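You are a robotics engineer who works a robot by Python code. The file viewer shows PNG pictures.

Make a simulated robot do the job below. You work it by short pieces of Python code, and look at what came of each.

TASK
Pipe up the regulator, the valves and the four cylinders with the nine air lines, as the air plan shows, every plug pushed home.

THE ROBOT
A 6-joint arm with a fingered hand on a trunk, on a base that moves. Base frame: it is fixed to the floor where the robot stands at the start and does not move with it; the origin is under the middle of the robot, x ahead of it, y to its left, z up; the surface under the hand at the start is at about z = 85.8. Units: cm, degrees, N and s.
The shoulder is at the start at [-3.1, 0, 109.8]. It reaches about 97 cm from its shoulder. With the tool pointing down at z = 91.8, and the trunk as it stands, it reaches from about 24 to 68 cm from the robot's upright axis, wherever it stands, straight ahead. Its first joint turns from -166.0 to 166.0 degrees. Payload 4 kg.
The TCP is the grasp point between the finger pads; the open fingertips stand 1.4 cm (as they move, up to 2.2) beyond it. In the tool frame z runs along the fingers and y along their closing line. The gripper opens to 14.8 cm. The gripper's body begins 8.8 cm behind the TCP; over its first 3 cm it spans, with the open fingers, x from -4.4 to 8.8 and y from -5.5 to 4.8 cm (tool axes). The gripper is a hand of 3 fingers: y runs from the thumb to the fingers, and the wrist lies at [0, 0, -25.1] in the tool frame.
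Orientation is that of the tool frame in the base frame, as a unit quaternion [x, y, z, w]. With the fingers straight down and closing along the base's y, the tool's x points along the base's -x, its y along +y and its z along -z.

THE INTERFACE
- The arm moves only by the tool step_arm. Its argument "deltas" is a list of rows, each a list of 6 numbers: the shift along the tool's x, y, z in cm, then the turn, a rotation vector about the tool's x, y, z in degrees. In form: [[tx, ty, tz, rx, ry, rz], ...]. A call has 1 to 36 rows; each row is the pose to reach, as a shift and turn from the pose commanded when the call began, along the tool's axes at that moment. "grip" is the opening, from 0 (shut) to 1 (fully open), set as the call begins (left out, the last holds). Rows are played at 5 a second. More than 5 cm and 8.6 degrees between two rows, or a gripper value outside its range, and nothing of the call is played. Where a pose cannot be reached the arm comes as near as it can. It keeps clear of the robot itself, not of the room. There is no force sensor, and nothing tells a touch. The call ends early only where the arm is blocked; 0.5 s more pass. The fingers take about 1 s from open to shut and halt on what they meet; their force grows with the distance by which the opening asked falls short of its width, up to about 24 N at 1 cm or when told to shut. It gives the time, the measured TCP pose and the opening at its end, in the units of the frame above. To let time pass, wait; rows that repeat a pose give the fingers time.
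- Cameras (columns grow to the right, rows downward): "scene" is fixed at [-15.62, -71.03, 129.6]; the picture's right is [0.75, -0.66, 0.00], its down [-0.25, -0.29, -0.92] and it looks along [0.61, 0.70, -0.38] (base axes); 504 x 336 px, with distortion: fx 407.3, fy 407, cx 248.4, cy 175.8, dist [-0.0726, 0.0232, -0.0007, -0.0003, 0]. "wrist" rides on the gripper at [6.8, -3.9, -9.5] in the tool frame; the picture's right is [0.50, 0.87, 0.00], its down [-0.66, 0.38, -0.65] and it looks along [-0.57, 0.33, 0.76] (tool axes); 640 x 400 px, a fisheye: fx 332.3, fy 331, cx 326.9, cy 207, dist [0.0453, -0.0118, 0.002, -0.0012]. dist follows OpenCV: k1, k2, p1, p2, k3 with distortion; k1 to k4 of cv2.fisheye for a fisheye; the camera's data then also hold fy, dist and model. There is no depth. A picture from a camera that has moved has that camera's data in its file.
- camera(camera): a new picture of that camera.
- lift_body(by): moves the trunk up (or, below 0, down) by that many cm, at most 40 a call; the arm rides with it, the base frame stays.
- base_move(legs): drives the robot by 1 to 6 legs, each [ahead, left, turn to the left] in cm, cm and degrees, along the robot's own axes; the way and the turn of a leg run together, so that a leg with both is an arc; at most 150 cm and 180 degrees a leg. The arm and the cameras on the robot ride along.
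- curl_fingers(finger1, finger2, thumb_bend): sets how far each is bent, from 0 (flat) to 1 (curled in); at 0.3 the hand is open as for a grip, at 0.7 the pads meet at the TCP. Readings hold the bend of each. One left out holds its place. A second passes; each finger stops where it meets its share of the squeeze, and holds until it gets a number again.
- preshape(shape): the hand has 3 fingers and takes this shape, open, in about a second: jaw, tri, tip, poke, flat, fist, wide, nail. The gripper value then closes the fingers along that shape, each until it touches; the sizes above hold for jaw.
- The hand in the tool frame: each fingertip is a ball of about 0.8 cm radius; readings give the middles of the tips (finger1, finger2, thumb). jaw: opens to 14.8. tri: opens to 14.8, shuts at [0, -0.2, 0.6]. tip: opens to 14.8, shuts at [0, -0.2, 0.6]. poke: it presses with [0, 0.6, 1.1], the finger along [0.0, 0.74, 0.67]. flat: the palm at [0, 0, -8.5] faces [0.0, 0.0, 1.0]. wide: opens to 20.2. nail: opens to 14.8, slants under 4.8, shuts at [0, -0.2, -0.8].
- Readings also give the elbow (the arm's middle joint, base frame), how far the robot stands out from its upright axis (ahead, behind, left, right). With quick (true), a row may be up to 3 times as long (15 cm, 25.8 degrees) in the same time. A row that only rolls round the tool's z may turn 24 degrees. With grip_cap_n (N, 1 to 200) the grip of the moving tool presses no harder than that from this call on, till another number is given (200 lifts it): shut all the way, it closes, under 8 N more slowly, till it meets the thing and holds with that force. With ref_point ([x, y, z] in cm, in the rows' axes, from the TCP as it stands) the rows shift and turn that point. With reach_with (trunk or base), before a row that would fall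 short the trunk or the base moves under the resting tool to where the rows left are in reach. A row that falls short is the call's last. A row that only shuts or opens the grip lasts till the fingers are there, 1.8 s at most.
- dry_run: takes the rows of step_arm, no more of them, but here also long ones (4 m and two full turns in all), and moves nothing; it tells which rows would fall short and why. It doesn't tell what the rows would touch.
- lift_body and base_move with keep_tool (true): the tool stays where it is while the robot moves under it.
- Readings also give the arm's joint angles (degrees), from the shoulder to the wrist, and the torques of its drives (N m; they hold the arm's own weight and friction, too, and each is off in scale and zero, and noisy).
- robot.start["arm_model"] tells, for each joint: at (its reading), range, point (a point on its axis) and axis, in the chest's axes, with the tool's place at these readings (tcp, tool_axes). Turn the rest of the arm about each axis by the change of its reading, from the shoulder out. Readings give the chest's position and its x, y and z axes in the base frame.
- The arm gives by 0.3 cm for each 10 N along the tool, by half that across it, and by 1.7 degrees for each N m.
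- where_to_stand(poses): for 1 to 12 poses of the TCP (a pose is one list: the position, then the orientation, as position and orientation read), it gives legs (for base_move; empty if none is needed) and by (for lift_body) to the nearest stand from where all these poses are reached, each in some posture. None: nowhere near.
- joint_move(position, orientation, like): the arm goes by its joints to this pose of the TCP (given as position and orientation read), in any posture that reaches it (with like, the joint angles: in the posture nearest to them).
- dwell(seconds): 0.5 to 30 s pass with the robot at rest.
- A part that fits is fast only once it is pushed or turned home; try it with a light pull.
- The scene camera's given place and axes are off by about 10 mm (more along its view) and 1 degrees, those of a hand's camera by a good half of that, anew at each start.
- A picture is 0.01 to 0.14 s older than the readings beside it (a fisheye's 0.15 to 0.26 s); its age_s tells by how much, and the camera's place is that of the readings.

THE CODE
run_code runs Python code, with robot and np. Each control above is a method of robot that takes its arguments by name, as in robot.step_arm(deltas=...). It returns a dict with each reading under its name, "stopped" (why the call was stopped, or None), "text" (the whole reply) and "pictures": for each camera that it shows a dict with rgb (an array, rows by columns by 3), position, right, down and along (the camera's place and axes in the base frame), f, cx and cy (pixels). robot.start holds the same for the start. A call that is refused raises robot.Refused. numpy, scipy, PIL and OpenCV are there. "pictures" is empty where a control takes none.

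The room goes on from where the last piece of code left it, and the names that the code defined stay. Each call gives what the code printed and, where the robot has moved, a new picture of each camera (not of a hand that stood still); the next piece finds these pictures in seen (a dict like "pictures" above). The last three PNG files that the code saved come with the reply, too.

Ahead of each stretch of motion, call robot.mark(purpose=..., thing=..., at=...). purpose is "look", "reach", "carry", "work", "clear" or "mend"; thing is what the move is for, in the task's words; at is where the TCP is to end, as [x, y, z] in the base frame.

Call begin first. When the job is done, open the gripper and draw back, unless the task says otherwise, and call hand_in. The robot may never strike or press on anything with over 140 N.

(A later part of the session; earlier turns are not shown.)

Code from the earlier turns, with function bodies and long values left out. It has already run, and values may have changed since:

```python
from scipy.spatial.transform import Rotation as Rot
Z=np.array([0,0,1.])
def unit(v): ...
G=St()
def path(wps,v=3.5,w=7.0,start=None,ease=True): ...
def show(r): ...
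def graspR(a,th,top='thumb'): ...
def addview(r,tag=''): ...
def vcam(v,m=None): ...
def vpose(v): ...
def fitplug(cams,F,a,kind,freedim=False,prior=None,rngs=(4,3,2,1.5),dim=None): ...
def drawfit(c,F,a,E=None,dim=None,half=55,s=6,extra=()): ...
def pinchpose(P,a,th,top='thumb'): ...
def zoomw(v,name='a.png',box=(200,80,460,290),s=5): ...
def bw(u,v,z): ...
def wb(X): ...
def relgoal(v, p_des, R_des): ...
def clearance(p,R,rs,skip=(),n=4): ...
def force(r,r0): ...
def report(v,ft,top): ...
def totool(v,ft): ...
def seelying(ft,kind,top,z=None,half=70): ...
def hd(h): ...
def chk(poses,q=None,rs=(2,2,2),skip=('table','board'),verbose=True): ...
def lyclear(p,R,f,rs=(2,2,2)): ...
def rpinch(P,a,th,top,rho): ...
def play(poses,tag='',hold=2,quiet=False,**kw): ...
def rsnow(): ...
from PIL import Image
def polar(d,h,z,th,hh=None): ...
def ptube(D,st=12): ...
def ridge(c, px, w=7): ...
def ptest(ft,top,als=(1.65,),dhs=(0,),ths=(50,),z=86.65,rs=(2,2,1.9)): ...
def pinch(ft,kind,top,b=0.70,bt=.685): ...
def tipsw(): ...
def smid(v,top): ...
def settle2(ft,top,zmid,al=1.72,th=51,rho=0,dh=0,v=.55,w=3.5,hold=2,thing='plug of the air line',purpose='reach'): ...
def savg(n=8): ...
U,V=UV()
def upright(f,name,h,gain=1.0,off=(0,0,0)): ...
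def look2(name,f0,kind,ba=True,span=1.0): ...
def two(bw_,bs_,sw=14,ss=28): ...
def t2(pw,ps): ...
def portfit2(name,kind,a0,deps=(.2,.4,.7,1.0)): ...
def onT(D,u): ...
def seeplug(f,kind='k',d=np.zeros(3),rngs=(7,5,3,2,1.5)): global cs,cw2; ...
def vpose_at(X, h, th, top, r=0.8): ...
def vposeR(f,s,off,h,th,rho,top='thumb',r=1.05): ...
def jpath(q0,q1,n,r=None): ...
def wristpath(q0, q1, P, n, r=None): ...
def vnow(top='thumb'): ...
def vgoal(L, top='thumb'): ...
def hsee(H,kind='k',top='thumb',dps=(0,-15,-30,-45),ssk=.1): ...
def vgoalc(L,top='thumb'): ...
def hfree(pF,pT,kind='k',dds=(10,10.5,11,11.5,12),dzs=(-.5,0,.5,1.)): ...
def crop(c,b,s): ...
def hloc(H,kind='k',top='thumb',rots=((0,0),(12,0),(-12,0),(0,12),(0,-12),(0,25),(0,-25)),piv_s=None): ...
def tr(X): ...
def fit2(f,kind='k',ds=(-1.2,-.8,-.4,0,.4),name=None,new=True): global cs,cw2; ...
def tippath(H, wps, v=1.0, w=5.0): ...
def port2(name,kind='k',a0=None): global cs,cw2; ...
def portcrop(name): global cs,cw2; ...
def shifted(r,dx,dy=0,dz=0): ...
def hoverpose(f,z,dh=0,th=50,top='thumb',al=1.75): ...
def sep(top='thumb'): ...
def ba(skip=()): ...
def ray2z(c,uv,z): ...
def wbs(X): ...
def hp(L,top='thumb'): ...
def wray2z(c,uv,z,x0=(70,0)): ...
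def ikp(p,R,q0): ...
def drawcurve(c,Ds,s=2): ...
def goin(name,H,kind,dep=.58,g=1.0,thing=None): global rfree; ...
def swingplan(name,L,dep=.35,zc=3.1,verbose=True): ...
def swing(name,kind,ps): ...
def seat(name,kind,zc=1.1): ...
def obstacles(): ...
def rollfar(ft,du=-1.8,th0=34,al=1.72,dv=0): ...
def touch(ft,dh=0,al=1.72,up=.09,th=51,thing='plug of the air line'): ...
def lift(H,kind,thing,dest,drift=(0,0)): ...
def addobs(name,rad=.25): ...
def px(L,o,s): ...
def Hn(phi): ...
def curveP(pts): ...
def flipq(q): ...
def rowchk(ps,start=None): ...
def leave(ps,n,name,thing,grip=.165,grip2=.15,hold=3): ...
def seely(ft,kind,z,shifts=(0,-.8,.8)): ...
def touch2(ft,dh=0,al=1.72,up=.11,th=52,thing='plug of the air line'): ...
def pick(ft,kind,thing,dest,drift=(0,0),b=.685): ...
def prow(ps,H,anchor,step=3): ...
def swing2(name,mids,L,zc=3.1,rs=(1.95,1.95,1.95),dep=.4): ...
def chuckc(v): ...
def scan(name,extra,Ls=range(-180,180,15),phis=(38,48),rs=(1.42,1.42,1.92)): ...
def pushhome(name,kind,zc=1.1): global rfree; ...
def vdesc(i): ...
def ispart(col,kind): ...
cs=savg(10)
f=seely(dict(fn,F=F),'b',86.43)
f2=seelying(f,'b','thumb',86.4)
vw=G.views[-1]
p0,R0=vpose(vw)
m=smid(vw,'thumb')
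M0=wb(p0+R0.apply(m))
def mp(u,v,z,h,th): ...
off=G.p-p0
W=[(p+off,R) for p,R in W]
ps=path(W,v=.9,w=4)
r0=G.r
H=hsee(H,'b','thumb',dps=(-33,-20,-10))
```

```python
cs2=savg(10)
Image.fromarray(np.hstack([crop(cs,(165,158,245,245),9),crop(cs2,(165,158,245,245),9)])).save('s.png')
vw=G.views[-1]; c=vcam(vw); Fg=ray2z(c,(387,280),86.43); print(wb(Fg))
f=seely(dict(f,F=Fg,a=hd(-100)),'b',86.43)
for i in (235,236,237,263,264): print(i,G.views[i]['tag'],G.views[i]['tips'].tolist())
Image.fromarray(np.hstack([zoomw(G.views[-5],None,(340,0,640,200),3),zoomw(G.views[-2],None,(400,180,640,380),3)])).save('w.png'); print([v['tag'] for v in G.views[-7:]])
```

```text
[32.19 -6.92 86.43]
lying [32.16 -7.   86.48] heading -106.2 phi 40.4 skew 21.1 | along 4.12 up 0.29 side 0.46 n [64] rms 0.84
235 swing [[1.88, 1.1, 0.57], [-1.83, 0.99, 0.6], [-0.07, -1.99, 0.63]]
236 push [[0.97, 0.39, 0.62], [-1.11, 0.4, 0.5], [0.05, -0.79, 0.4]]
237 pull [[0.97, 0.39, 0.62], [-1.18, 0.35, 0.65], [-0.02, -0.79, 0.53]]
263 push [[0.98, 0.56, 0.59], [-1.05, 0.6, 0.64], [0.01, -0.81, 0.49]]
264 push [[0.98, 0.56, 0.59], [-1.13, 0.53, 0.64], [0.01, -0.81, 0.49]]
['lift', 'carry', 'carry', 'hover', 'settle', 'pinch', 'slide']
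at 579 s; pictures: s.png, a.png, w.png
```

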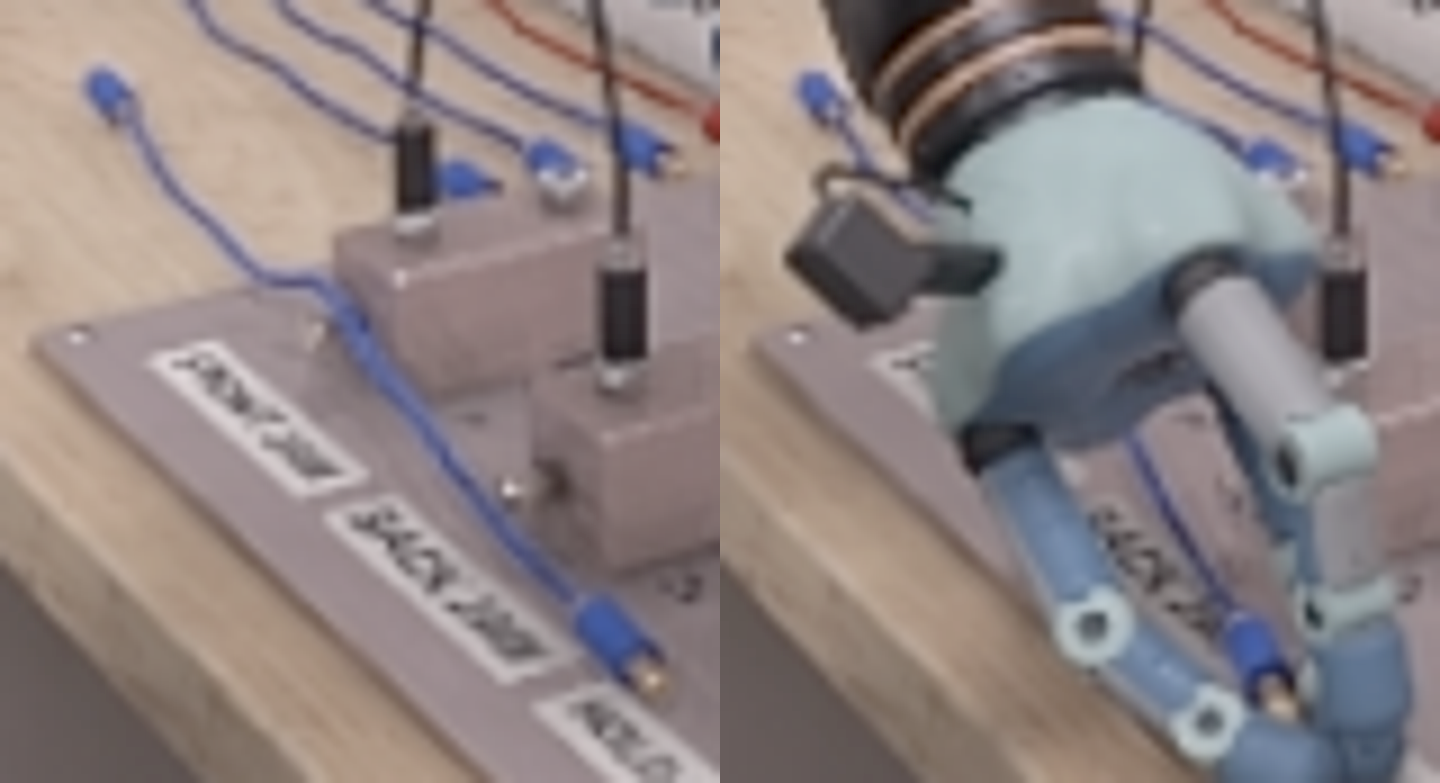

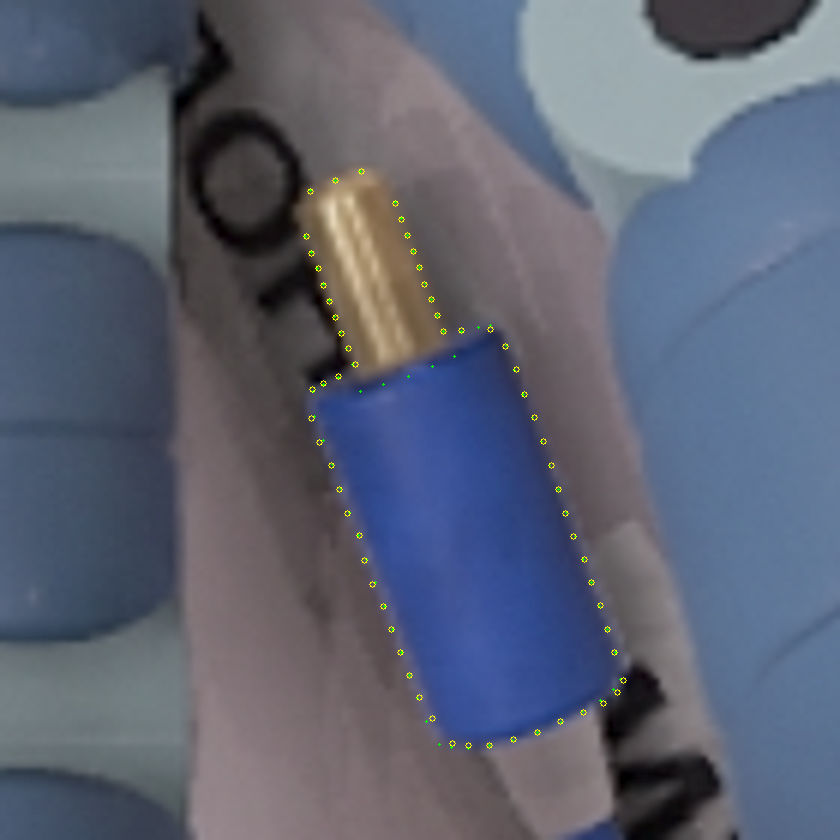

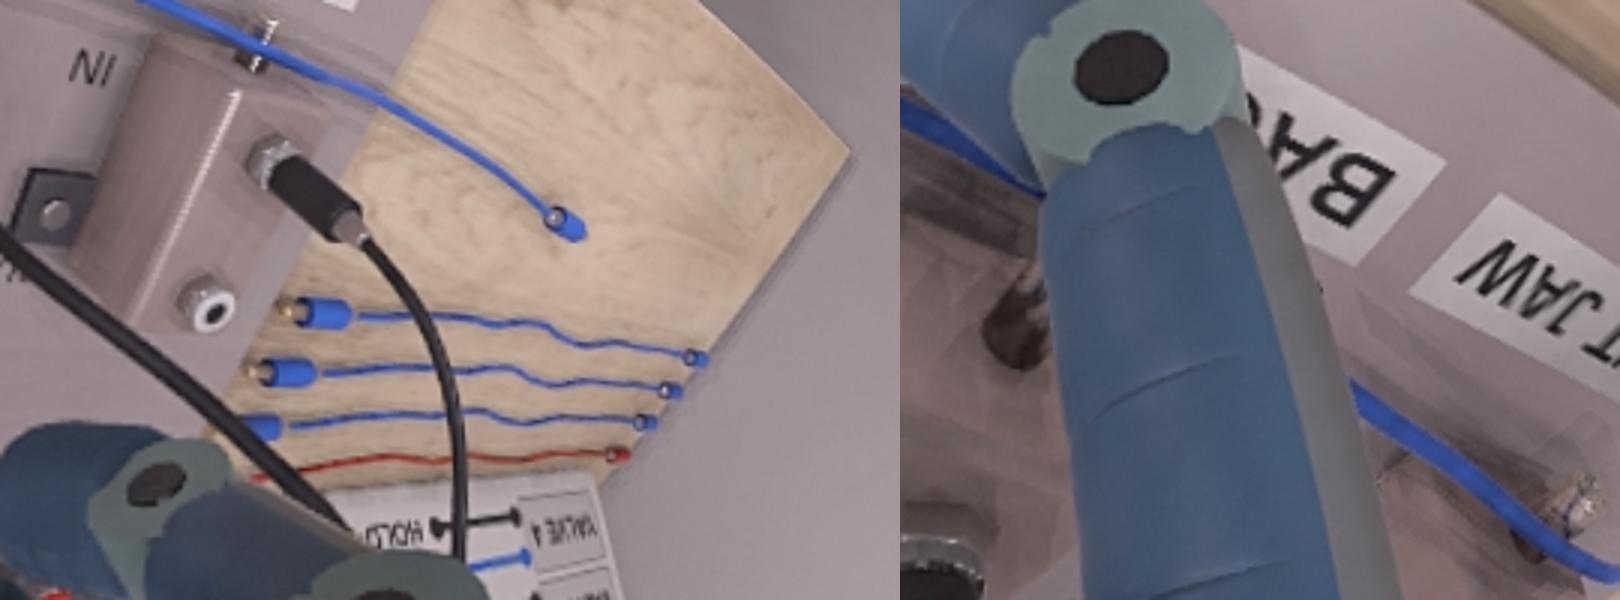

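```python
for dh in (-8,0,8,16):
  o=[]
  for th in (15,20,25,30,35,50):
    a=hd(-106+dh); p,R=pinchpose(f['F']-f['a']*1.75+Z*.2,a,th); c=clearance(p,R,(1.95,1.95,1.95),skip=('board','table'),n=1)[0]; o.append('%d: %.2f %s'%(th,c[0],c[2]))
  print(dh,o)
for i,v in enumerate(G.views):
    if v.get('tag') in ('pinch','push','chuck','ring','narrow') : print(i,v['tag'],np.round(v['tips'],2).tolist())
```

```text
-8 ['15: 1.25 BJ', '20: 0.87 BJ', '25: 0.51 BJ', '30: -0.28 P_BJin', '35: -1.01 P_BJin', '50: -1.53 BJ']
0 ['15: 0.62 BJ', '20: 0.21 BJ', '25: -0.18 BJ', '30: -0.72 P_BJin', '35: -1.24 P_BJin', '50: -1.67 c_BJin']
8 ['15: 0.10 BJ', '20: -0.32 BJ', '25: -0.73 BJ', '30: -1.13 BJ', '35: -1.46 BJ', '50: -2.06 BJ']
16 ['15: -0.44 BJ', '20: -0.76 BJ', '25: -1.02 BJ', '30: -1.25 BJ', '35: -1.46 BJ', '50: -1.67 BJ']
11 pinch [[1.25, 0.55, 0.82], [-1.33, 0.61, 0.81], [-0.04, -2.03, 0.59]]
22 pinch [[0.69, 0.33, 0.6], [-0.57, 0.12, 0.59], [0.03, 2.32, -2.65]]
27 pinch [[1.16, 0.79, 0.74], [-1.42, 0.7, 0.76], [0.05, -1.91, 0.58]]
40 chuck [[0.91, 0.52, 0.6], [-1.06, 0.57, 0.62], [0.03, -0.86, 0.49]]
41 push [[0.91, 0.52, 0.6], [-1.06, 0.57, 0.62], [0.0, -0.89, 0.4]]
42 push [[0.95, 0.42, 0.46], [-1.06, 0.57, 0.62], [0.0, -0.89, 0.4]]
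43 push [[0.99, 0.38, 0.45], [-1.08, 0.49, 0.64], [-0.05, -0.98, 0.49]]
44 push [[0.99, 0.38, 0.45], [-1.08, 0.49, 0.64], [-0.02, -1.0, 0.38]]
50 pinch [[1.67, 1.0, 0.54], [-1.19, 0.8, 1.04], [0.01, -1.27, 0.72]]
58 push [[0.83, 0.56, 0.51], [-1.08, 0.66, 0.52], [0.01, -0.97, 0.53]]
66 pinch [[1.25, 0.61, 0.76], [-1.18, 0.62, 0.65], [0.04, -1.95, 0.61]]
73 pinch [[0.51, 0.2, 0.53], [-1.91, 0.69, 0.99], [0.04, -1.95, 0.61]]
81 narrow [[1.61, 0.8, 0.51], [-1.62, 0.83, 0.46], [-0.02, -1.91, 0.66]]
82 pinch [[1.27, 0.61, 0.73], [-1.28, 0.59, 0.7], [-0.02, -1.91, 0.66]]
90 push [[1.02, 0.44, 0.51], [-1.17, 0.53, 0.54], [0.04, -0.92, 0.43]]
96 pinch [[1.73, 0.94, 0.58], [-1.38, 1.22, 1.02], [0.04, -0.32, 0.47]]
99 pinch [[1.64, 0.98, 0.58], [-1.46, 1.14, 1.1], [-0.03, -0.32, 0.4]]
106 ring [[1.78, 1.08, 0.61], [-0.9, 0.47, 0.66], [-0.04, -0.78, 0.55]]
109 ring [[0.55, 0.31, 0.27], [-0.25, 0.16, 0.24], [0.0, -0.63, 0.32]]
110 ring [[1.05, 0.64, 0.58], [-1.0, 0.53, 0.57], [0.03, -1.11, 0.58]]
111 ring [[0.86, 0.45, 0.57], [-1.0, 0.53, 0.57], [0.07, -1.28, 0.65]]
112 ring [[0.96, 0.59, 0.67], [-0.97, 0.5, 0.63], [-0.01, -1.07, 0.54]]
123 pinch [[1.52, 0.92, 0.56], [-0.6, 0.52, 0.69], [-0.02, -1.72, 0.9]]
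127 pinch [[1.52, 0.92, 0.56], [-1.07, 1.05, 0.75], [0.0, -1.0, 0.52]]
128 pinch [[1.52, 0.92, 0.56], [-1.09, 1.0, 0.79], [-0.04, -1.04, 0.42]]
129 pinch [[1.52, 0.92, 0.56], [-1.21, 1.4, 0.87], [0.05, -0.79, 0.78]]
130 pinch [[1.52, 0.92, 0.56], [-1.24, 1.34, 0.89], [0.03, -1.45, 0.38]]
133 pinch [[1.5, 0.66, 0.81], [-0.79, 0.45, 0.74], [0.06, -1.88, 0.69]]
139 pinch [[1.44, 0.35, 0.89], [-0.7, 0.33, 0.56], [0.06, -1.88, 0.69]]
144 pinch [[1.26, 0.69, 0.77], [-1.2, 0.63, 0.79], [0.06, -1.88, 0.69]]
150 ring [[1.52, 0.91, 0.59], [-1.39, 0.93, 0.62], [0.0, -2.11, 0.65]]
151 ring [[1.52, 0.91, 0.59], [-1.9, 1.77, 0.83], [0.0, -2.11, 0.65]]
159 ring [[1.02, 0.53, 0.61], [-1.03, 0.66, 0.55], [-0.03, -1.26, 0.5]]
164 pinch [[0.95, 0.38, 0.68], [-0.96, 0.41, 0.7], [-0.01, -1.74, 0.67]]
171 pinch [[1.26, 0.54, 0.76], [-1.37, 0.46, 0.86], [0.01, -8.6, 0.45]]
177 pinch [[0.56, 0.26, 0.69], [-1.11, 0.38, 0.81], [0.01, -8.6, 0.45]]
181 ring [[0.92, 0.55, 0.75], [-0.92, 0.38, 0.58], [-0.02, -1.91, 0.84]]
186 push [[0.9, 0.43, 0.73], [-0.7, 0.39, 0.66], [0.0, -0.85, 0.62]]
187 chuck [[1.79, 0.96, 0.63], [-1.81, 1.1, 0.58], [-0.02, -2.12, 0.62]]
188 push [[0.99, 0.73, 0.46], [-0.9, 0.69, 0.54], [-0.01, -0.99, 0.54]]
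194 pinch [[1.38, 0.62, 0.8], [-1.27, 0.62, 0.79], [-0.02, -1.96, 0.64]]
198 pinch [[1.33, 0.7, 0.78], [-1.25, 0.63, 0.87], [0.02, -1.84, 0.54]]
205 push [[1.05, 0.47, 0.52], [-1.01, 0.45, 0.45], [0.03, -1.0, 0.51]]
211 pinch [[1.29, 0.7, 0.68], [-1.21, 0.64, 0.87], [0.03, -1.95, 0.6]]
218 push [[0.95, 0.25, 0.52], [-0.98, 0.7, 0.55], [0.04, -0.75, 0.42]]
223 pinch [[1.34, 0.66, 0.71], [-1.33, 0.66, 0.63], [-0.01, -1.91, 0.5]]
229 pinch [[1.16, 0.59, 0.91], [-1.3, 0.55, 0.71], [-0.02, -1.93, 0.61]]
236 push [[0.97, 0.39, 0.62], [-1.11, 0.4, 0.5], [0.05, -0.79, 0.4]]
240 pinch [[0.51, 0.29, 0.52], [-1.74, 0.52, 0.75], [0.09, -1.87, 0.64]]
243 pinch [[1.4, 0.57, 0.86], [-0.98, 0.34, 0.68], [0.09, -1.87, 0.64]]
246 pinch [[1.64, 0.45, 0.79], [-0.7, 0.45, 0.72], [-0.03, -1.8, 0.58]]
254 pinch [[1.41, 0.65, 0.8], [-1.14, 0.86, 0.71], [0.01, -1.96, 0.5]]
261 push [[0.98, 0.56, 0.59], [-1.2, 0.45, 0.52], [0.01, -0.81, 0.49]]
263 push [[0.98, 0.56, 0.59], [-1.05, 0.6, 0.64], [0.01, -0.81, 0.49]]
264 push [[0.98, 0.56, 0.59], [-1.13, 0.53, 0.64], [0.01, -0.81, 0.49]]
270 pinch [[1.14, 0.63, 0.8], [-1.28, 0.67, 0.81], [-0.04, -1.98, 0.55]]
275 pinch [[1.34, 0.65, 0.77], [-1.29, 0.65, 0.8], [-0.04, -1.98, 0.55]]
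281 pinch [[1.28, 0.62, 0.82], [-1.24, 0.56, 0.74], [-0.04, -1.98, 0.55]]
at 579 s; pictures: none, as the robot has not moved
```

```python
vw=G.views[-1]; p0,R0=vpose(vw); m=np.array([0,.95,.58]); P=wb(f['F']-f['a']*1.85); zb=f['F'][2]; print(P)
W=[mp(31.5,-10.8,zb+1.6,-86,48),mp(31.9,-8.6,zb+3.0,-96,34),mp(P[0],P[1],zb+2.6,-108,22),mp(P[0],P[1],zb+1.1,-110,21)]
ps=path(W,v=1.5,w=6); chk(ps); print([min(clearance(p,R,(1.95,)*3,skip=('board','table'),n=1)[0][0],lyclear(p,R,f,(1.95,)*3)[0]) for p,R in ps])
robot.mark(purpose='mend',thing='dropped plug of the first blue air line',at=ps[-1][0].tolist())
play([(G.p+Z*.3,G.R)]+ps,tag='hover',hold=2,grip=.15)
f=seely(f,'b',86.43,shifts=(0,))
r0=touch2(f,dh=-4,al=1.85,up=.2,th=21,thing='dropped plug of the first blue air line')
f2=seelying(f,'b','thumb',86.43)
```

```text
[32.67 -5.23 86.47]
rows 9 end q [  5.  18.   0. 128. -30.  38. -39.] min margin [159.  92.  99.  12.  91.  63. 132.] min q6 38 max step 8 err 0.01 clear ((0.51, 'f2.2', 'HDrod'), 1)
[0.6, 0.54, 1.0, 1.37, 1.85, 1.54, 1.13, 0.93, 0.52]
t 581.7 pos [31.04, -11.07, 88.44] err [ 0.02  0.1  -0.02] rot err [0.18 0.15 0.06] gap 2.16 stopped None
  tips [[1.61, 0.99, 0.63], [-1.71, 1.0, 0.66], [-0.04, -1.98, 0.55]] bend [0.64, 0.64, 0.64] 
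  q [5.1, 18.2, 0.0, 127.5, -29.9, 38.4, -39.8] tau [0.61, -15.37, -0.02, -3.29, -0.25, 0.2, 0.01]
lying [32.17 -6.95 86.51] heading -104.9 phi 69.2 skew -5.1 | along -1.91 up 0.93 side 0.11 n [51] rms 0.86
settle [-0.06 -0.05 -0.73]
t 583.0 pos [30.88, -11.18, 87.72] err [-0.07  0.02 -0.01] rot err [ 0.32  0.04 -0.18] gap 2.16 stopped None
  tips [[1.61, 0.99, 0.63], [-1.71, 1.0, 0.66], [-0.04, -1.98, 0.55]] bend [0.64, 0.64, 0.64] 
  q [5.1, 19.0, 0.0, 128.0, -31.2, 37.1, -39.3] tau [0.34, -15.24, 0.17, -3.55, -0.18, 0.21, 0.02]
force [ 0.08 -0.57 -0.54]
lying [32.13 -6.98 86.49] heading -105.1 phi 69.4 skew -3.8 | along -1.81 up 0.29 side 0.05 n [47] rms 0.78
at 583 s; pictures: scene, wrist, a.png
```

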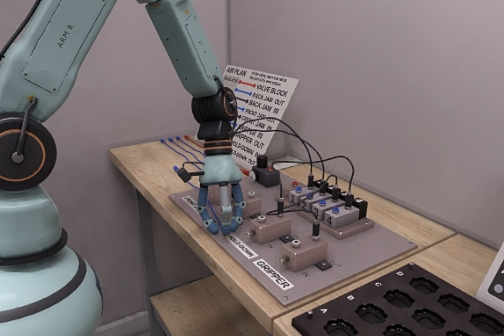

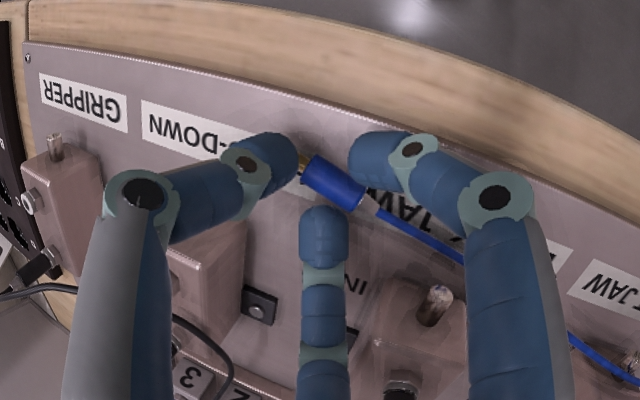

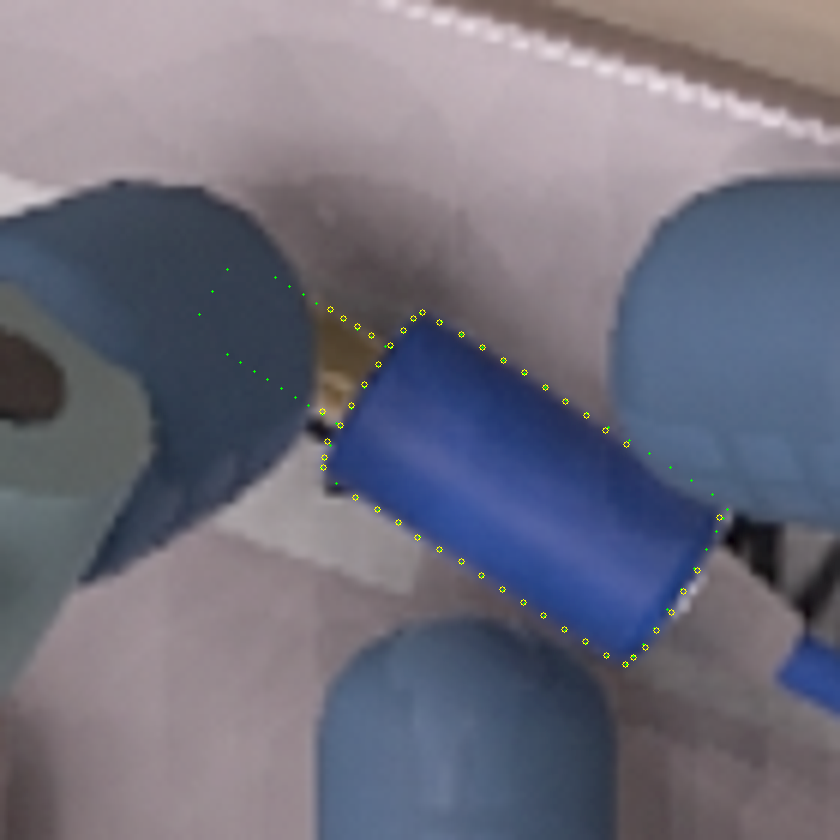

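```python
r0=G.r
H=pinch(f2,'b','thumb',b=.76); print(sep(),force(G.r,r0))
```

```text
t 584.0 pos [30.88, -11.18, 87.72] err [-0.07  0.02 -0.01] rot err [ 0.32  0.04 -0.18] gap 0.83 stopped None
  tips [[0.95, 0.22, 0.28], [-0.91, 0.18, 0.29], [-0.04, -1.98, 0.55]] bend [0.7, 0.7, 0.64] 
  q [5.1, 19.0, 0.0, 128.0, -31.2, 37.1, -39.3] tau [0.42, -15.12, 0.11, -3.69, -0.2, 0.31, 0.04]
r [0.98 0.93 1.98]
in hand F [-0.03 -1.1   1.48] a [-0.08 -0.94  0.34] phi 69.8 skew -4.6 | along -1.63 up 0.68 side 0.08 n [24] rms 0.46
1.86 [ 0.13  0.23 -0.42]
at 584 s; pictures: scene, wrist, a.png
```

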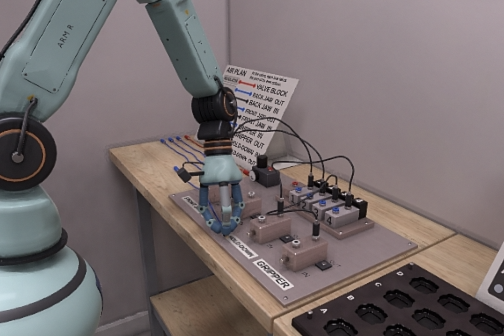

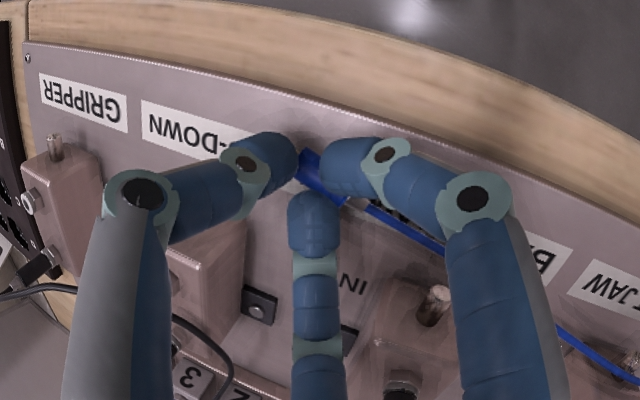

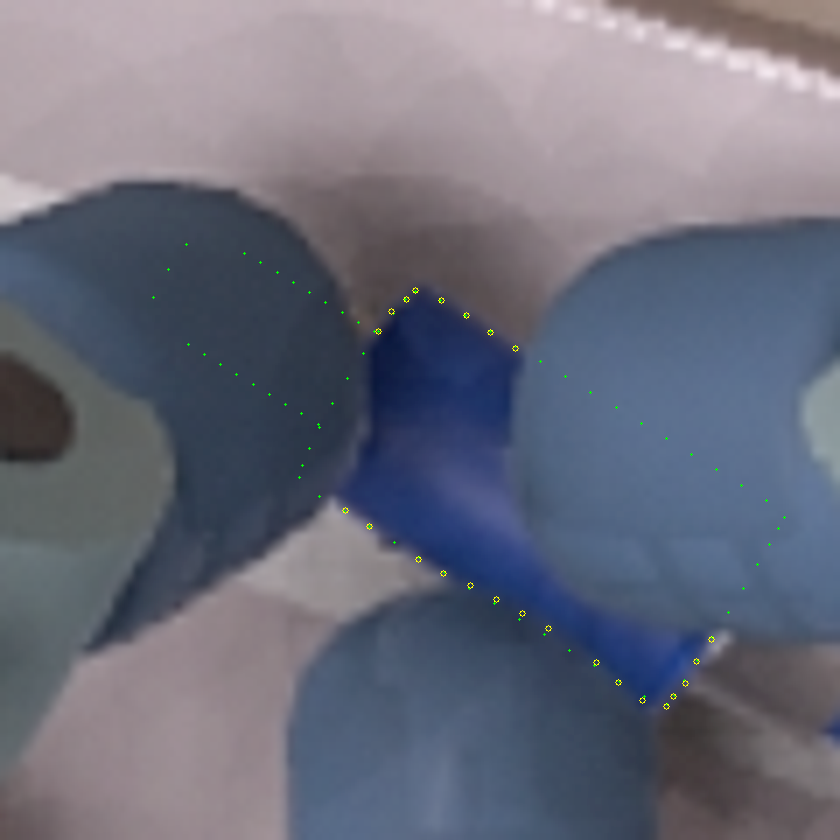

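```python
robot.mark(purpose='mend',thing='dropped plug of the first blue air line',at=G.p.tolist())
r=robot.curl_fingers(finger1=.642,finger2=.642); G.r=r; show(r); addview(r,'open')
f=seely(f2,'b',86.46,shifts=(0,))
def seesaw(ft,hth,th=8.5,fw=1.12,dh=0):
    # pose with the thumb's ball over the stem, its middle hth above the plug's axis
    vw=G.views[-1]; a=Rot.from_euler('z',dh,degrees=True).apply(unit([ft['a'][0],ft['a'][1],0])); R=graspR(a,th); t=np.array(vw['tips'][2]); t[0]=0
    return relgoal(vw,ft['F']+unit([ft['a'][0],ft['a'][1],0])*fw+Z*hth-R.apply(t),R)
for hth in (1.4,.8):
    p,R=seesaw(f,hth); print(wb(p-G.p),clearance(p,R,rsnow(),skip=('table',),n=3))
```

```text
t 585.2 pos [30.88, -11.18, 87.72] err [-0.07  0.02 -0.01] rot err [ 0.32  0.04 -0.18] gap 1.79 stopped None
  tips [[1.67, 0.97, 0.61], [-1.66, 0.93, 0.57], [-0.04, -1.98, 0.55]] bend [0.64, 0.64, 0.64] 
  q [5.1, 19.0, 0.0, 128.0, -31.2, 37.1, -39.3] tau [0.24, -15.18, 0.0, -3.76, -0.17, 0.23, 0.02]
lying [31.86 -7.19 86.51] heading -105.5 phi 69.3 skew -3.5 | along -2.07 up 0.33 side 0.19 n [44] rms 0.63
[-0.27 -0.41  0.43] [(0.77, 'f1.2', 'board'), (1.64, 'f2.1', 'BJ'), (2.4, 'f2.0', 'P_BJin')]
[-0.27 -0.41 -0.17] [(0.17, 'f1.2', 'board'), (1.45, 'f2.1', 'BJ'), (2.4, 'f2.0', 'P_BJin')]
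at 585 s; pictures: scene, wrist, a.png
```

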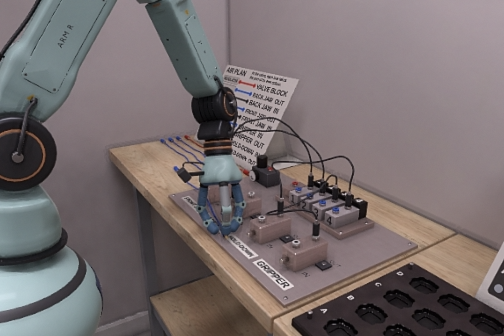

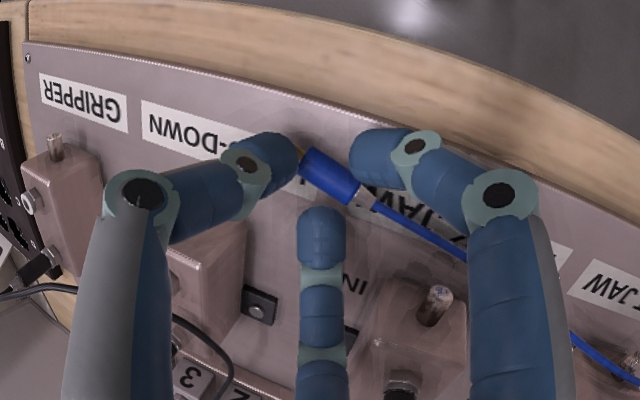

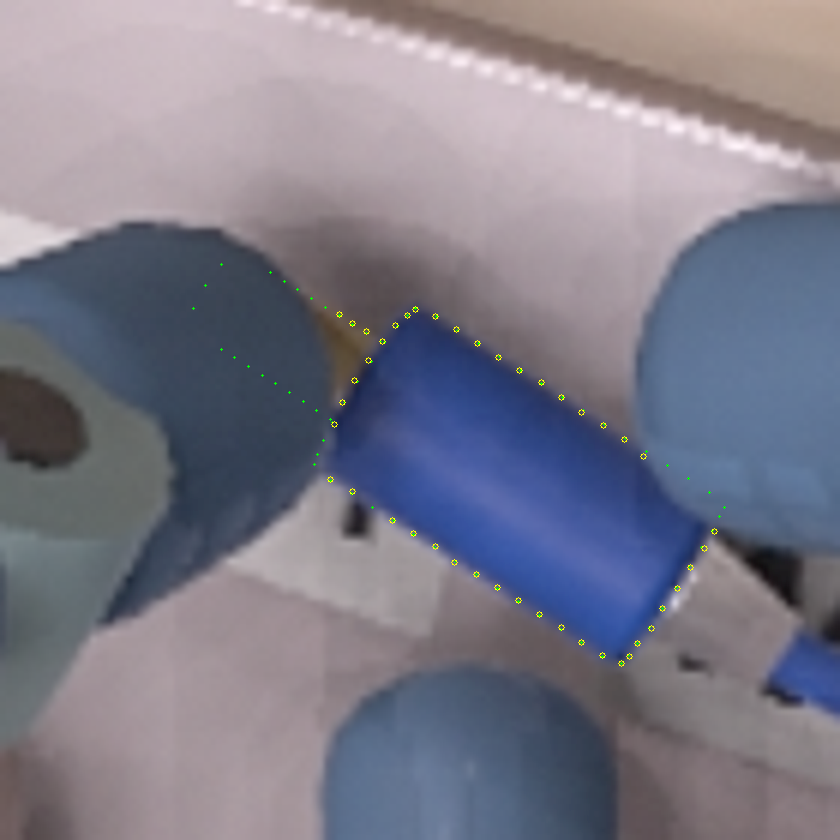

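```python
def tilted(ft,kind,z):
    v=G.views[-1]; c=vcam(v); best=None; a0=unit([ft['a'][0],ft['a'][1],0])
    for t in (0,8,15):
        a=a0*np.cos(np.radians(t))-Z*np.sin(np.radians(t))
        for dl in (0,.15,-.15):
            f=fitplug([c],ft['F']+a0*.63*np.sin(np.radians(t))+np.cross(Z,a0)*dl,a,kind,prior=lambda F,a:np.repeat([(F[2]-z)/.06,(a@np.cross(Z,a0))/.05],5),rngs=(4,3,2,1.5)); sc=f['n'][0]**1.5/(.6+f['rms'])
            if best is None or sc>best[0]: best=(sc,f)
    f=best[1]; print('tilted',wb(f['F']),'heading %.1f pitch %.1f'%(np.degrees(np.arctan2(f['a']@V,f['a']@U)),np.degrees(np.arcsin(f['a'][2]))),report(v,totool(v,f),'thumb'))
    Image.fromarray(drawfit(c,f['F'],f['a'],f['E'][0],None,70,6)).save('a.png'); return f
r0=G.r; pA=seesaw(f,1.45); pB=seesaw(f,.8)
ps=path([pA],v=.5,w=4)+path([pB],v=.2,start=pA,ease=False)
play(ps,tag='seesaw',hold=3); print(force(G.r,r0)); ft=tilted(f,'b',f['F'][2]-.02)
```

```text
t 587.7 pos [30.66, -11.51, 87.63] err [0.05 0.05 0.07] rot err [ 0.14  0.22 -0.13] gap 1.79 stopped None
  tips [[1.67, 0.97, 0.61], [-1.66, 0.93, 0.57], [-0.04, -1.98, 0.55]] bend [0.64, 0.64, 0.64] 
  q [13.2, 15.5, 0.0, 131.9, -14.6, 26.6, -64.7] tau [0.55, -13.95, 0.02, -3.85, -0.08, 0.02, 0.04]
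[-0.74  0.09  3.29]
tilted [31.83 -7.29 86.49] heading -107.2 pitch -11.5 phi 69.7 skew 1.6 | along -1.90 up -0.05 side -0.04 n [50] rms 0.91
at 588 s; pictures: scene, wrist, a.png
```

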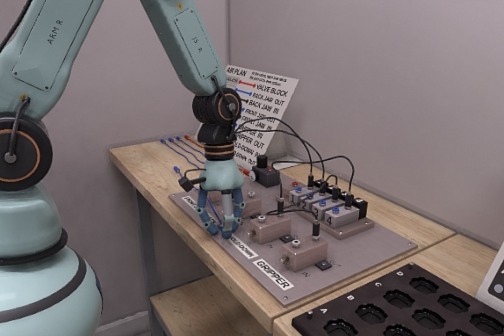

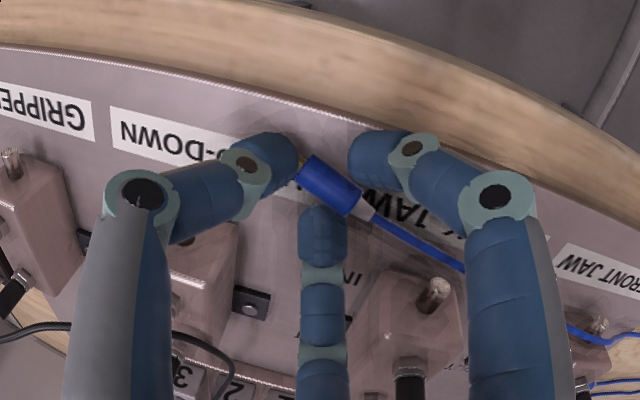

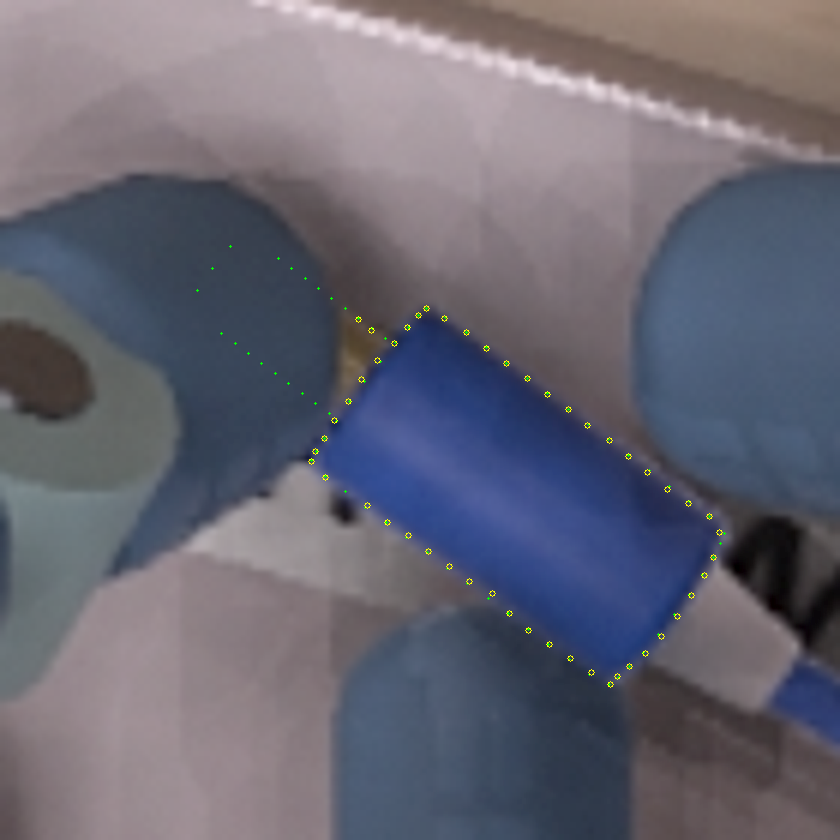

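```python
tt=np.array([0,-1.98,.55]); Pt=G.p+G.R.apply(tt); Rn=Rot.from_rotvec(np.cross(unit([f['a'][0],f['a'][1],0]),Z)*np.radians(2.2))*G.R
pn=Pt-Rn.apply(tt)-Z*.04; print(wb(pn+Rn.apply([0,.95,.6])-G.p-G.R.apply([0,.95,.6])))
r1=G.r; play([(pn,Rn)],tag='seesaw',hold=2); print(force(G.r,r0)); ft=tilted(f,'b',f['F'][2]-.02)
H=pinch(ft,'b','thumb',b=.69); print(sep(),force(G.r,r0))
```

```text
[-0.01 -0.02 -0.15]
t 588.8 pos [30.64, -11.55, 87.48] err [0.03 0.01 0.04] rot err [-0.01  0.24 -0.05] gap 1.84 stopped None
  tips [[1.56, 0.99, 0.53], [-1.64, 0.95, 0.64], [-0.04, -1.98, 0.55]] bend [0.64, 0.64, 0.64] 
  q [11.7, 16.0, 0.0, 131.7, -19.5, 27.5, -58.8] tau [0.67, -13.38, -0.13, -3.33, -0.01, -0.16, 0.03]
[-0.97 -0.01  6.01]
tilted [31.85 -7.27 86.49] heading -107.2 pitch -10.6 phi 68.4 skew 1.7 | along -1.89 up -0.16 side 0.02 n [51] rms 1.04
t 589.7 pos [30.68, -11.45, 87.64] err [0.07 0.11 0.2 ] rot err [ 0.07  0.1  -0.15] gap 1.47 stopped None
  tips [[1.32, 0.69, 0.65], [-1.3, 0.7, 0.64], [-0.04, -1.98, 0.55]] bend [0.66, 0.66, 0.64] 
  q [11.7, 15.8, 0.0, 131.6, -19.2, 27.7, -59.0] tau [0.43, -11.75, -0.12, -2.44, -0.13, -0.06, 0.05]
r [1.49 1.48 1.98]
in hand F [ 0.06 -0.98  1.28] a [-0.01 -0.94  0.34] phi 70.1 skew -0.3 | along -1.79 up 0.02 side 0.06 n [37] rms 0.59
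2.62 [-0.53  1.15  9.96]
at 590 s; pictures: scene, wrist, a.png
```

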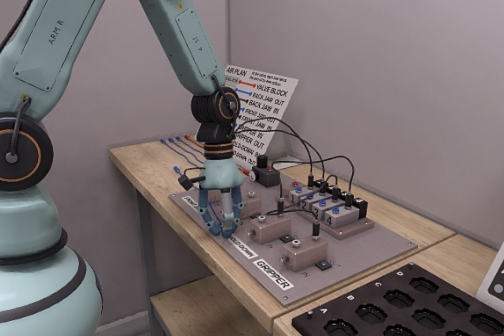

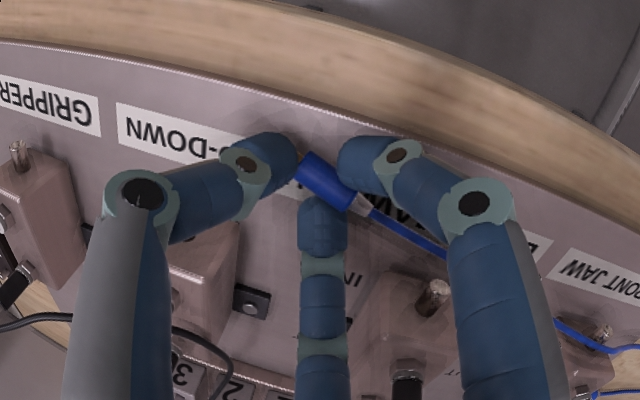

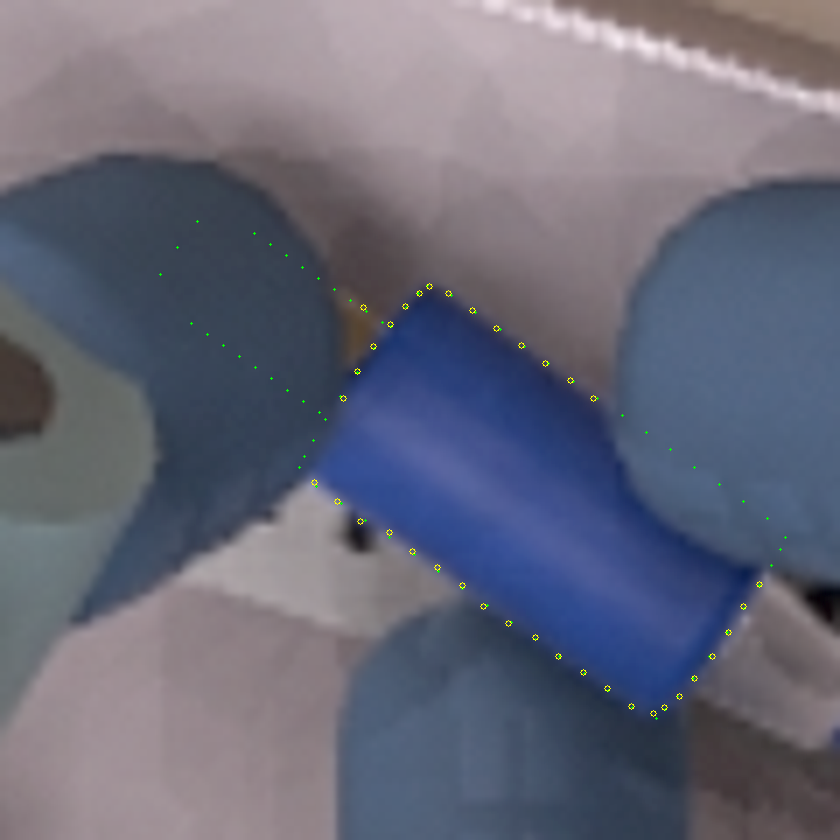

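```python
H=lift(H,'b','first blue air line','BJout',drift=(0,-.5))
```

```text
t 591.2 pos [30.35, -12.04, 90.04] err [-0.18  0.01 -0.  ] rot err [-0.01  0.23 -0.16] gap 1.42 stopped None
  tips [[1.25, 0.65, 1.05], [-1.25, 0.62, 1.03], [-0.04, -1.98, 0.55]] bend [0.65, 0.65, 0.64] 
  q [12.6, 12.2, 0.0, 131.4, -17.1, 31.2, -62.4] tau [0.58, -13.88, -0.29, -3.82, -0.23, -0.01, 0.06]
sep 2.5
in hand F [ 0.15 -1.04  1.47] a [-0.   -0.95  0.31] phi 71.8 skew -0.2 | along -1.73 up -0.11 side 0.15 n [34] rms 0.43
in hand F [ 0.14 -1.04  1.48] a [ 0.   -0.95  0.31] phi 72.2 skew 0.2 | along -1.73 up -0.10 side 0.13 n [36] rms 0.55
in hand F [ 0.16 -1.07  1.45] a [ 0.05 -0.97  0.23] phi 76.7 skew 2.7 | along -1.76 up 0.01 side 0.08 n [33] rms 0.43
BEST phi 71.8 skew -0.2 | along -1.73 up -0.11 side 0.15 n [34] rms 0.43 world F [31.54 -8.05 88.78] [-0.26 -0.96 -0.12] r [1.41 1.4  1.98]
at 591 s; pictures: scene, wrist, a.png
```

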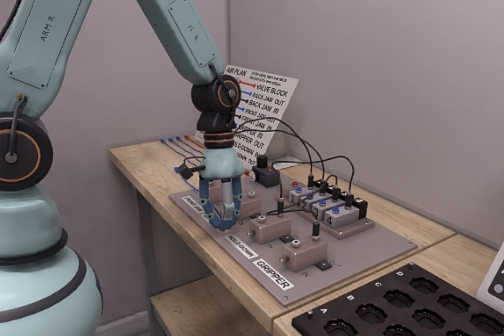

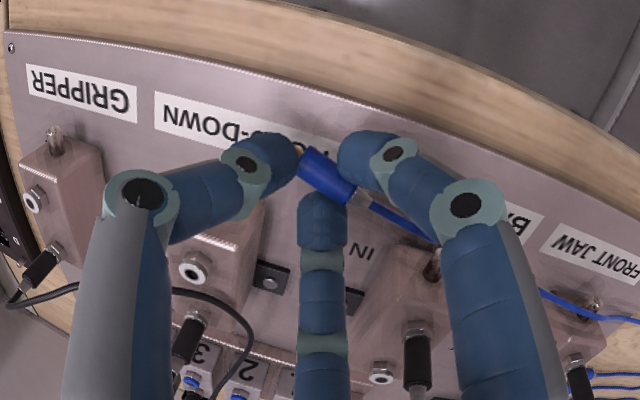

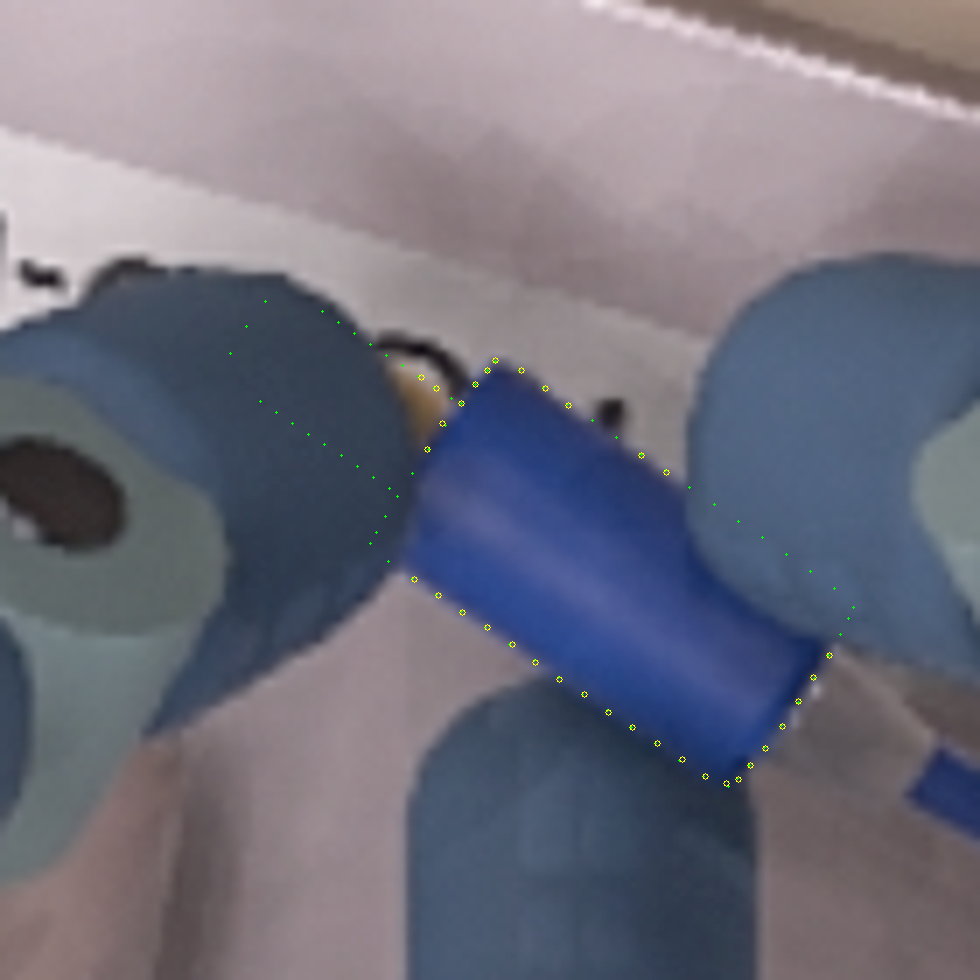

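```python
vw=G.views[-1]; p0,R0=vpose(vw); m=smid(vw,'thumb'); M0=wb(p0+R0.apply(m)); print(M0,m)
off=G.p-p0
W=[mp(31.6,-9.2,89.0,-98,24),mp(31.4,-10.7,88.2,-90,38),mp(31.4,-10.8,87.0,-87,46)]
W=[(p+off,R) for p,R in W]
ps=path(W,v=1.0,w=5); chk(ps); print([clearance(p,R,rsnow(),skip=('table',),n=1)[0] for p,R in ps])
robot.mark(purpose='carry',thing='first blue air line',at=ps[-1][0].tolist()); r0=G.r
play(ps,tag='lean',hold=2); print('sep',sep(),force(G.r,r0)); H=hsee(H,'b','thumb',dps=(0,-10,-20))
```

```text
[32.15 -6.43 88.88] [0.   0.64 1.04]
rows 9 end q [ -4.  25.   0. 135. -70.  50. -14.] min margin [152.  93.  99.  12.  94.  65. 113.] min q6 32 max step 8 err 0.00 clear ((0.83, 'f2.2', 'HDrod'), 6)
[(2.65, 'f2.1', 'HD'), (2.08, 'f2.1', 'HD'), (1.71, 'f2.1', 'HD'), (1.53, 'f2.1', 'HD'), (1.41, 'f2.1', 'HD'), (1.2, 'f2.2', 'HDrod'), (1.04, 'f2.2', 'HDrod'), (1.02, 'f1.2', 'board'), (0.63, 'f1.2', 'board')]
t 593.5 pos [29.23, -15.63, 88.28] err [-0.05 -0.08  0.08] rot err [0.18 0.28 0.2 ] gap 1.34 stopped None
  tips [[1.14, 0.76, 0.98], [-1.26, 0.72, 1.0], [-0.04, -1.98, 0.55]] bend [0.65, 0.65, 0.64] 
  q [-3.8, 24.9, 0.0, 134.9, -69.8, 49.5, -15.0] tau [0.44, -15.62, -0.05, -1.86, -0.11, 0.57, -0.01]
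sep 2.4 [ 2.15 -0.52 -3.47]
in hand F [-0.05 -0.85  1.96] a [-0.05 -0.85  0.53] phi 58.1 skew -2.6 | along -1.86 up -0.01 side 0.09 n [35] rms 0.61
in hand F [ 0.06 -0.95  1.79] a [ 0.01 -0.9   0.43] phi 64.8 skew 0.8 | along -1.87 up 0.00 side 0.10 n [39] rms 0.65
in hand F [-0.05 -0.85  1.97] a [-0.05 -0.85  0.53] phi 57.8 skew -2.7 | along -1.86 up -0.01 side 0.09 n [33] rms 0.54
BEST phi 64.8 skew 0.8 | along -1.87 up 0.00 side 0.10 n [39] rms 0.65 world F [ 31.53 -12.45  87.68] [ 0.04 -0.93  0.35] r [1.37 1.45 1.98]
at 594 s; pictures: scene, wrist, a.png
```

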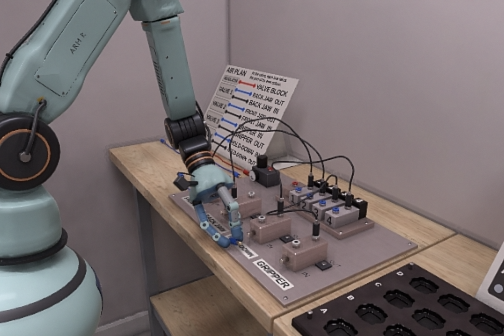

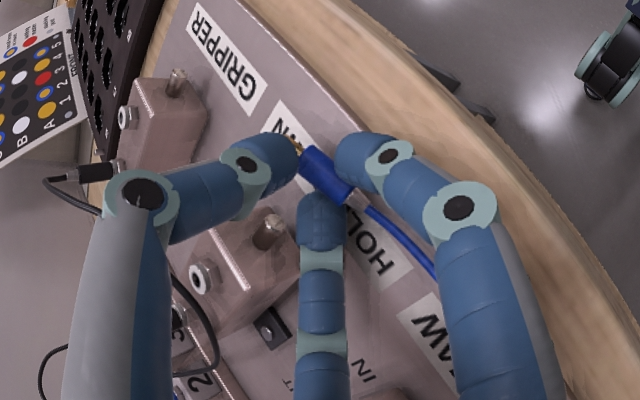

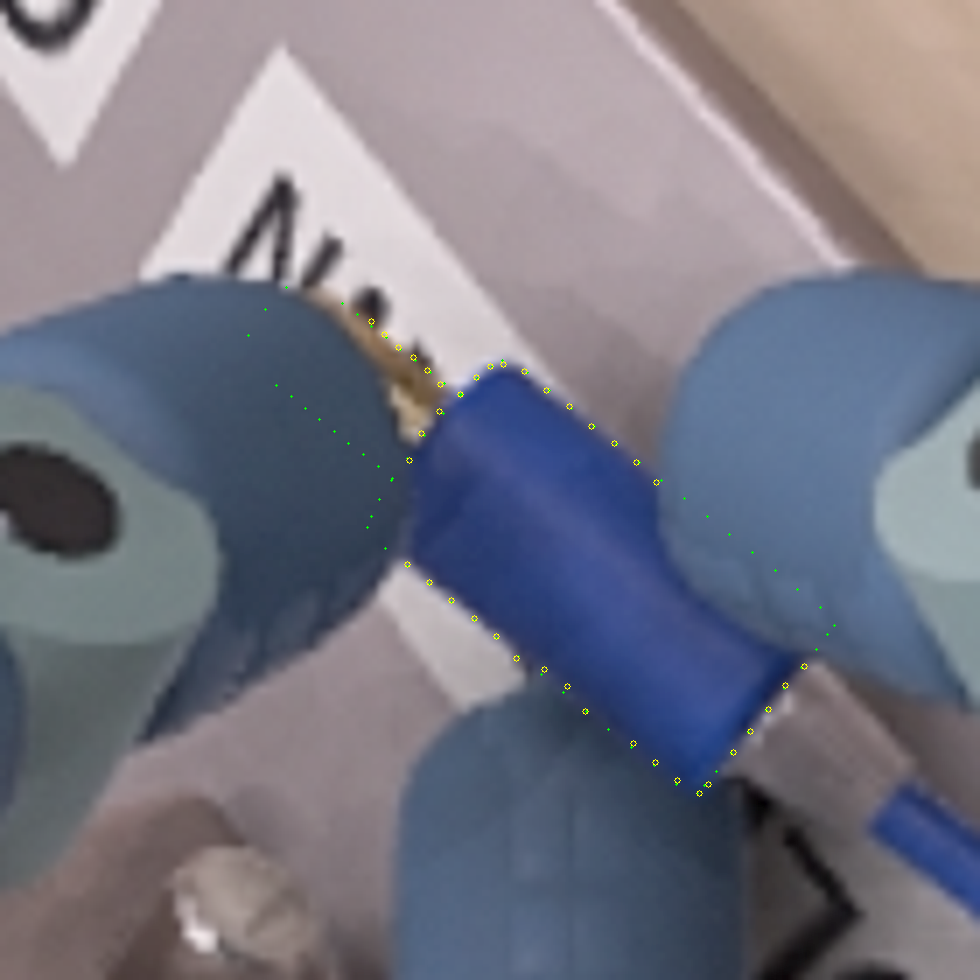

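```python
r=robot.curl_fingers(thumb_bend=.70); G.r=r; show(r); addview(r,'thumb'); print(sep())
H=hsee(H,'b','thumb',dps=(-10,-20,-30))
```

```text
t 594.7 pos [29.22, -15.63, 88.28] err [-0.06 -0.08  0.08] rot err [0.18 0.28 0.2 ] gap 0.29 stopped None
  tips [[1.14, 0.76, 0.98], [-1.26, 0.72, 1.0], [0.03, -0.47, 0.63]] bend [0.65, 0.65, 0.7] 
  q [-3.7, 24.8, 0.0, 134.9, -69.8, 49.4, -15.0] tau [0.05, -15.2, -0.21, -2.28, -0.18, 0.72, 0.03]
2.4
in hand F [-0.06 -0.57  2.22] a [-0.04 -0.77  0.64] phi 50.5 skew -2.4 | along -1.80 up 0.12 side 0.07 n [21] rms 0.38
in hand F [-0.2  -0.51  2.47] a [-0.06 -0.78  0.63] phi 51.0 skew -3.3 | along -1.91 up 0.37 side -0.03 n [23] rms 0.51
in hand F [-0.2  -0.51  2.48] a [-0.06 -0.77  0.63] phi 50.8 skew -3.3 | along -1.91 up 0.36 side -0.03 n [22] rms 0.50
BEST phi 50.5 skew -2.4 | along -1.80 up 0.12 side 0.07 n [21] rms 0.38 world F [ 31.65 -12.49  87.11] [ 0.1  -0.99  0.11] r [1.37 1.45 0.47]
at 595 s; pictures: scene, wrist, a.png
```

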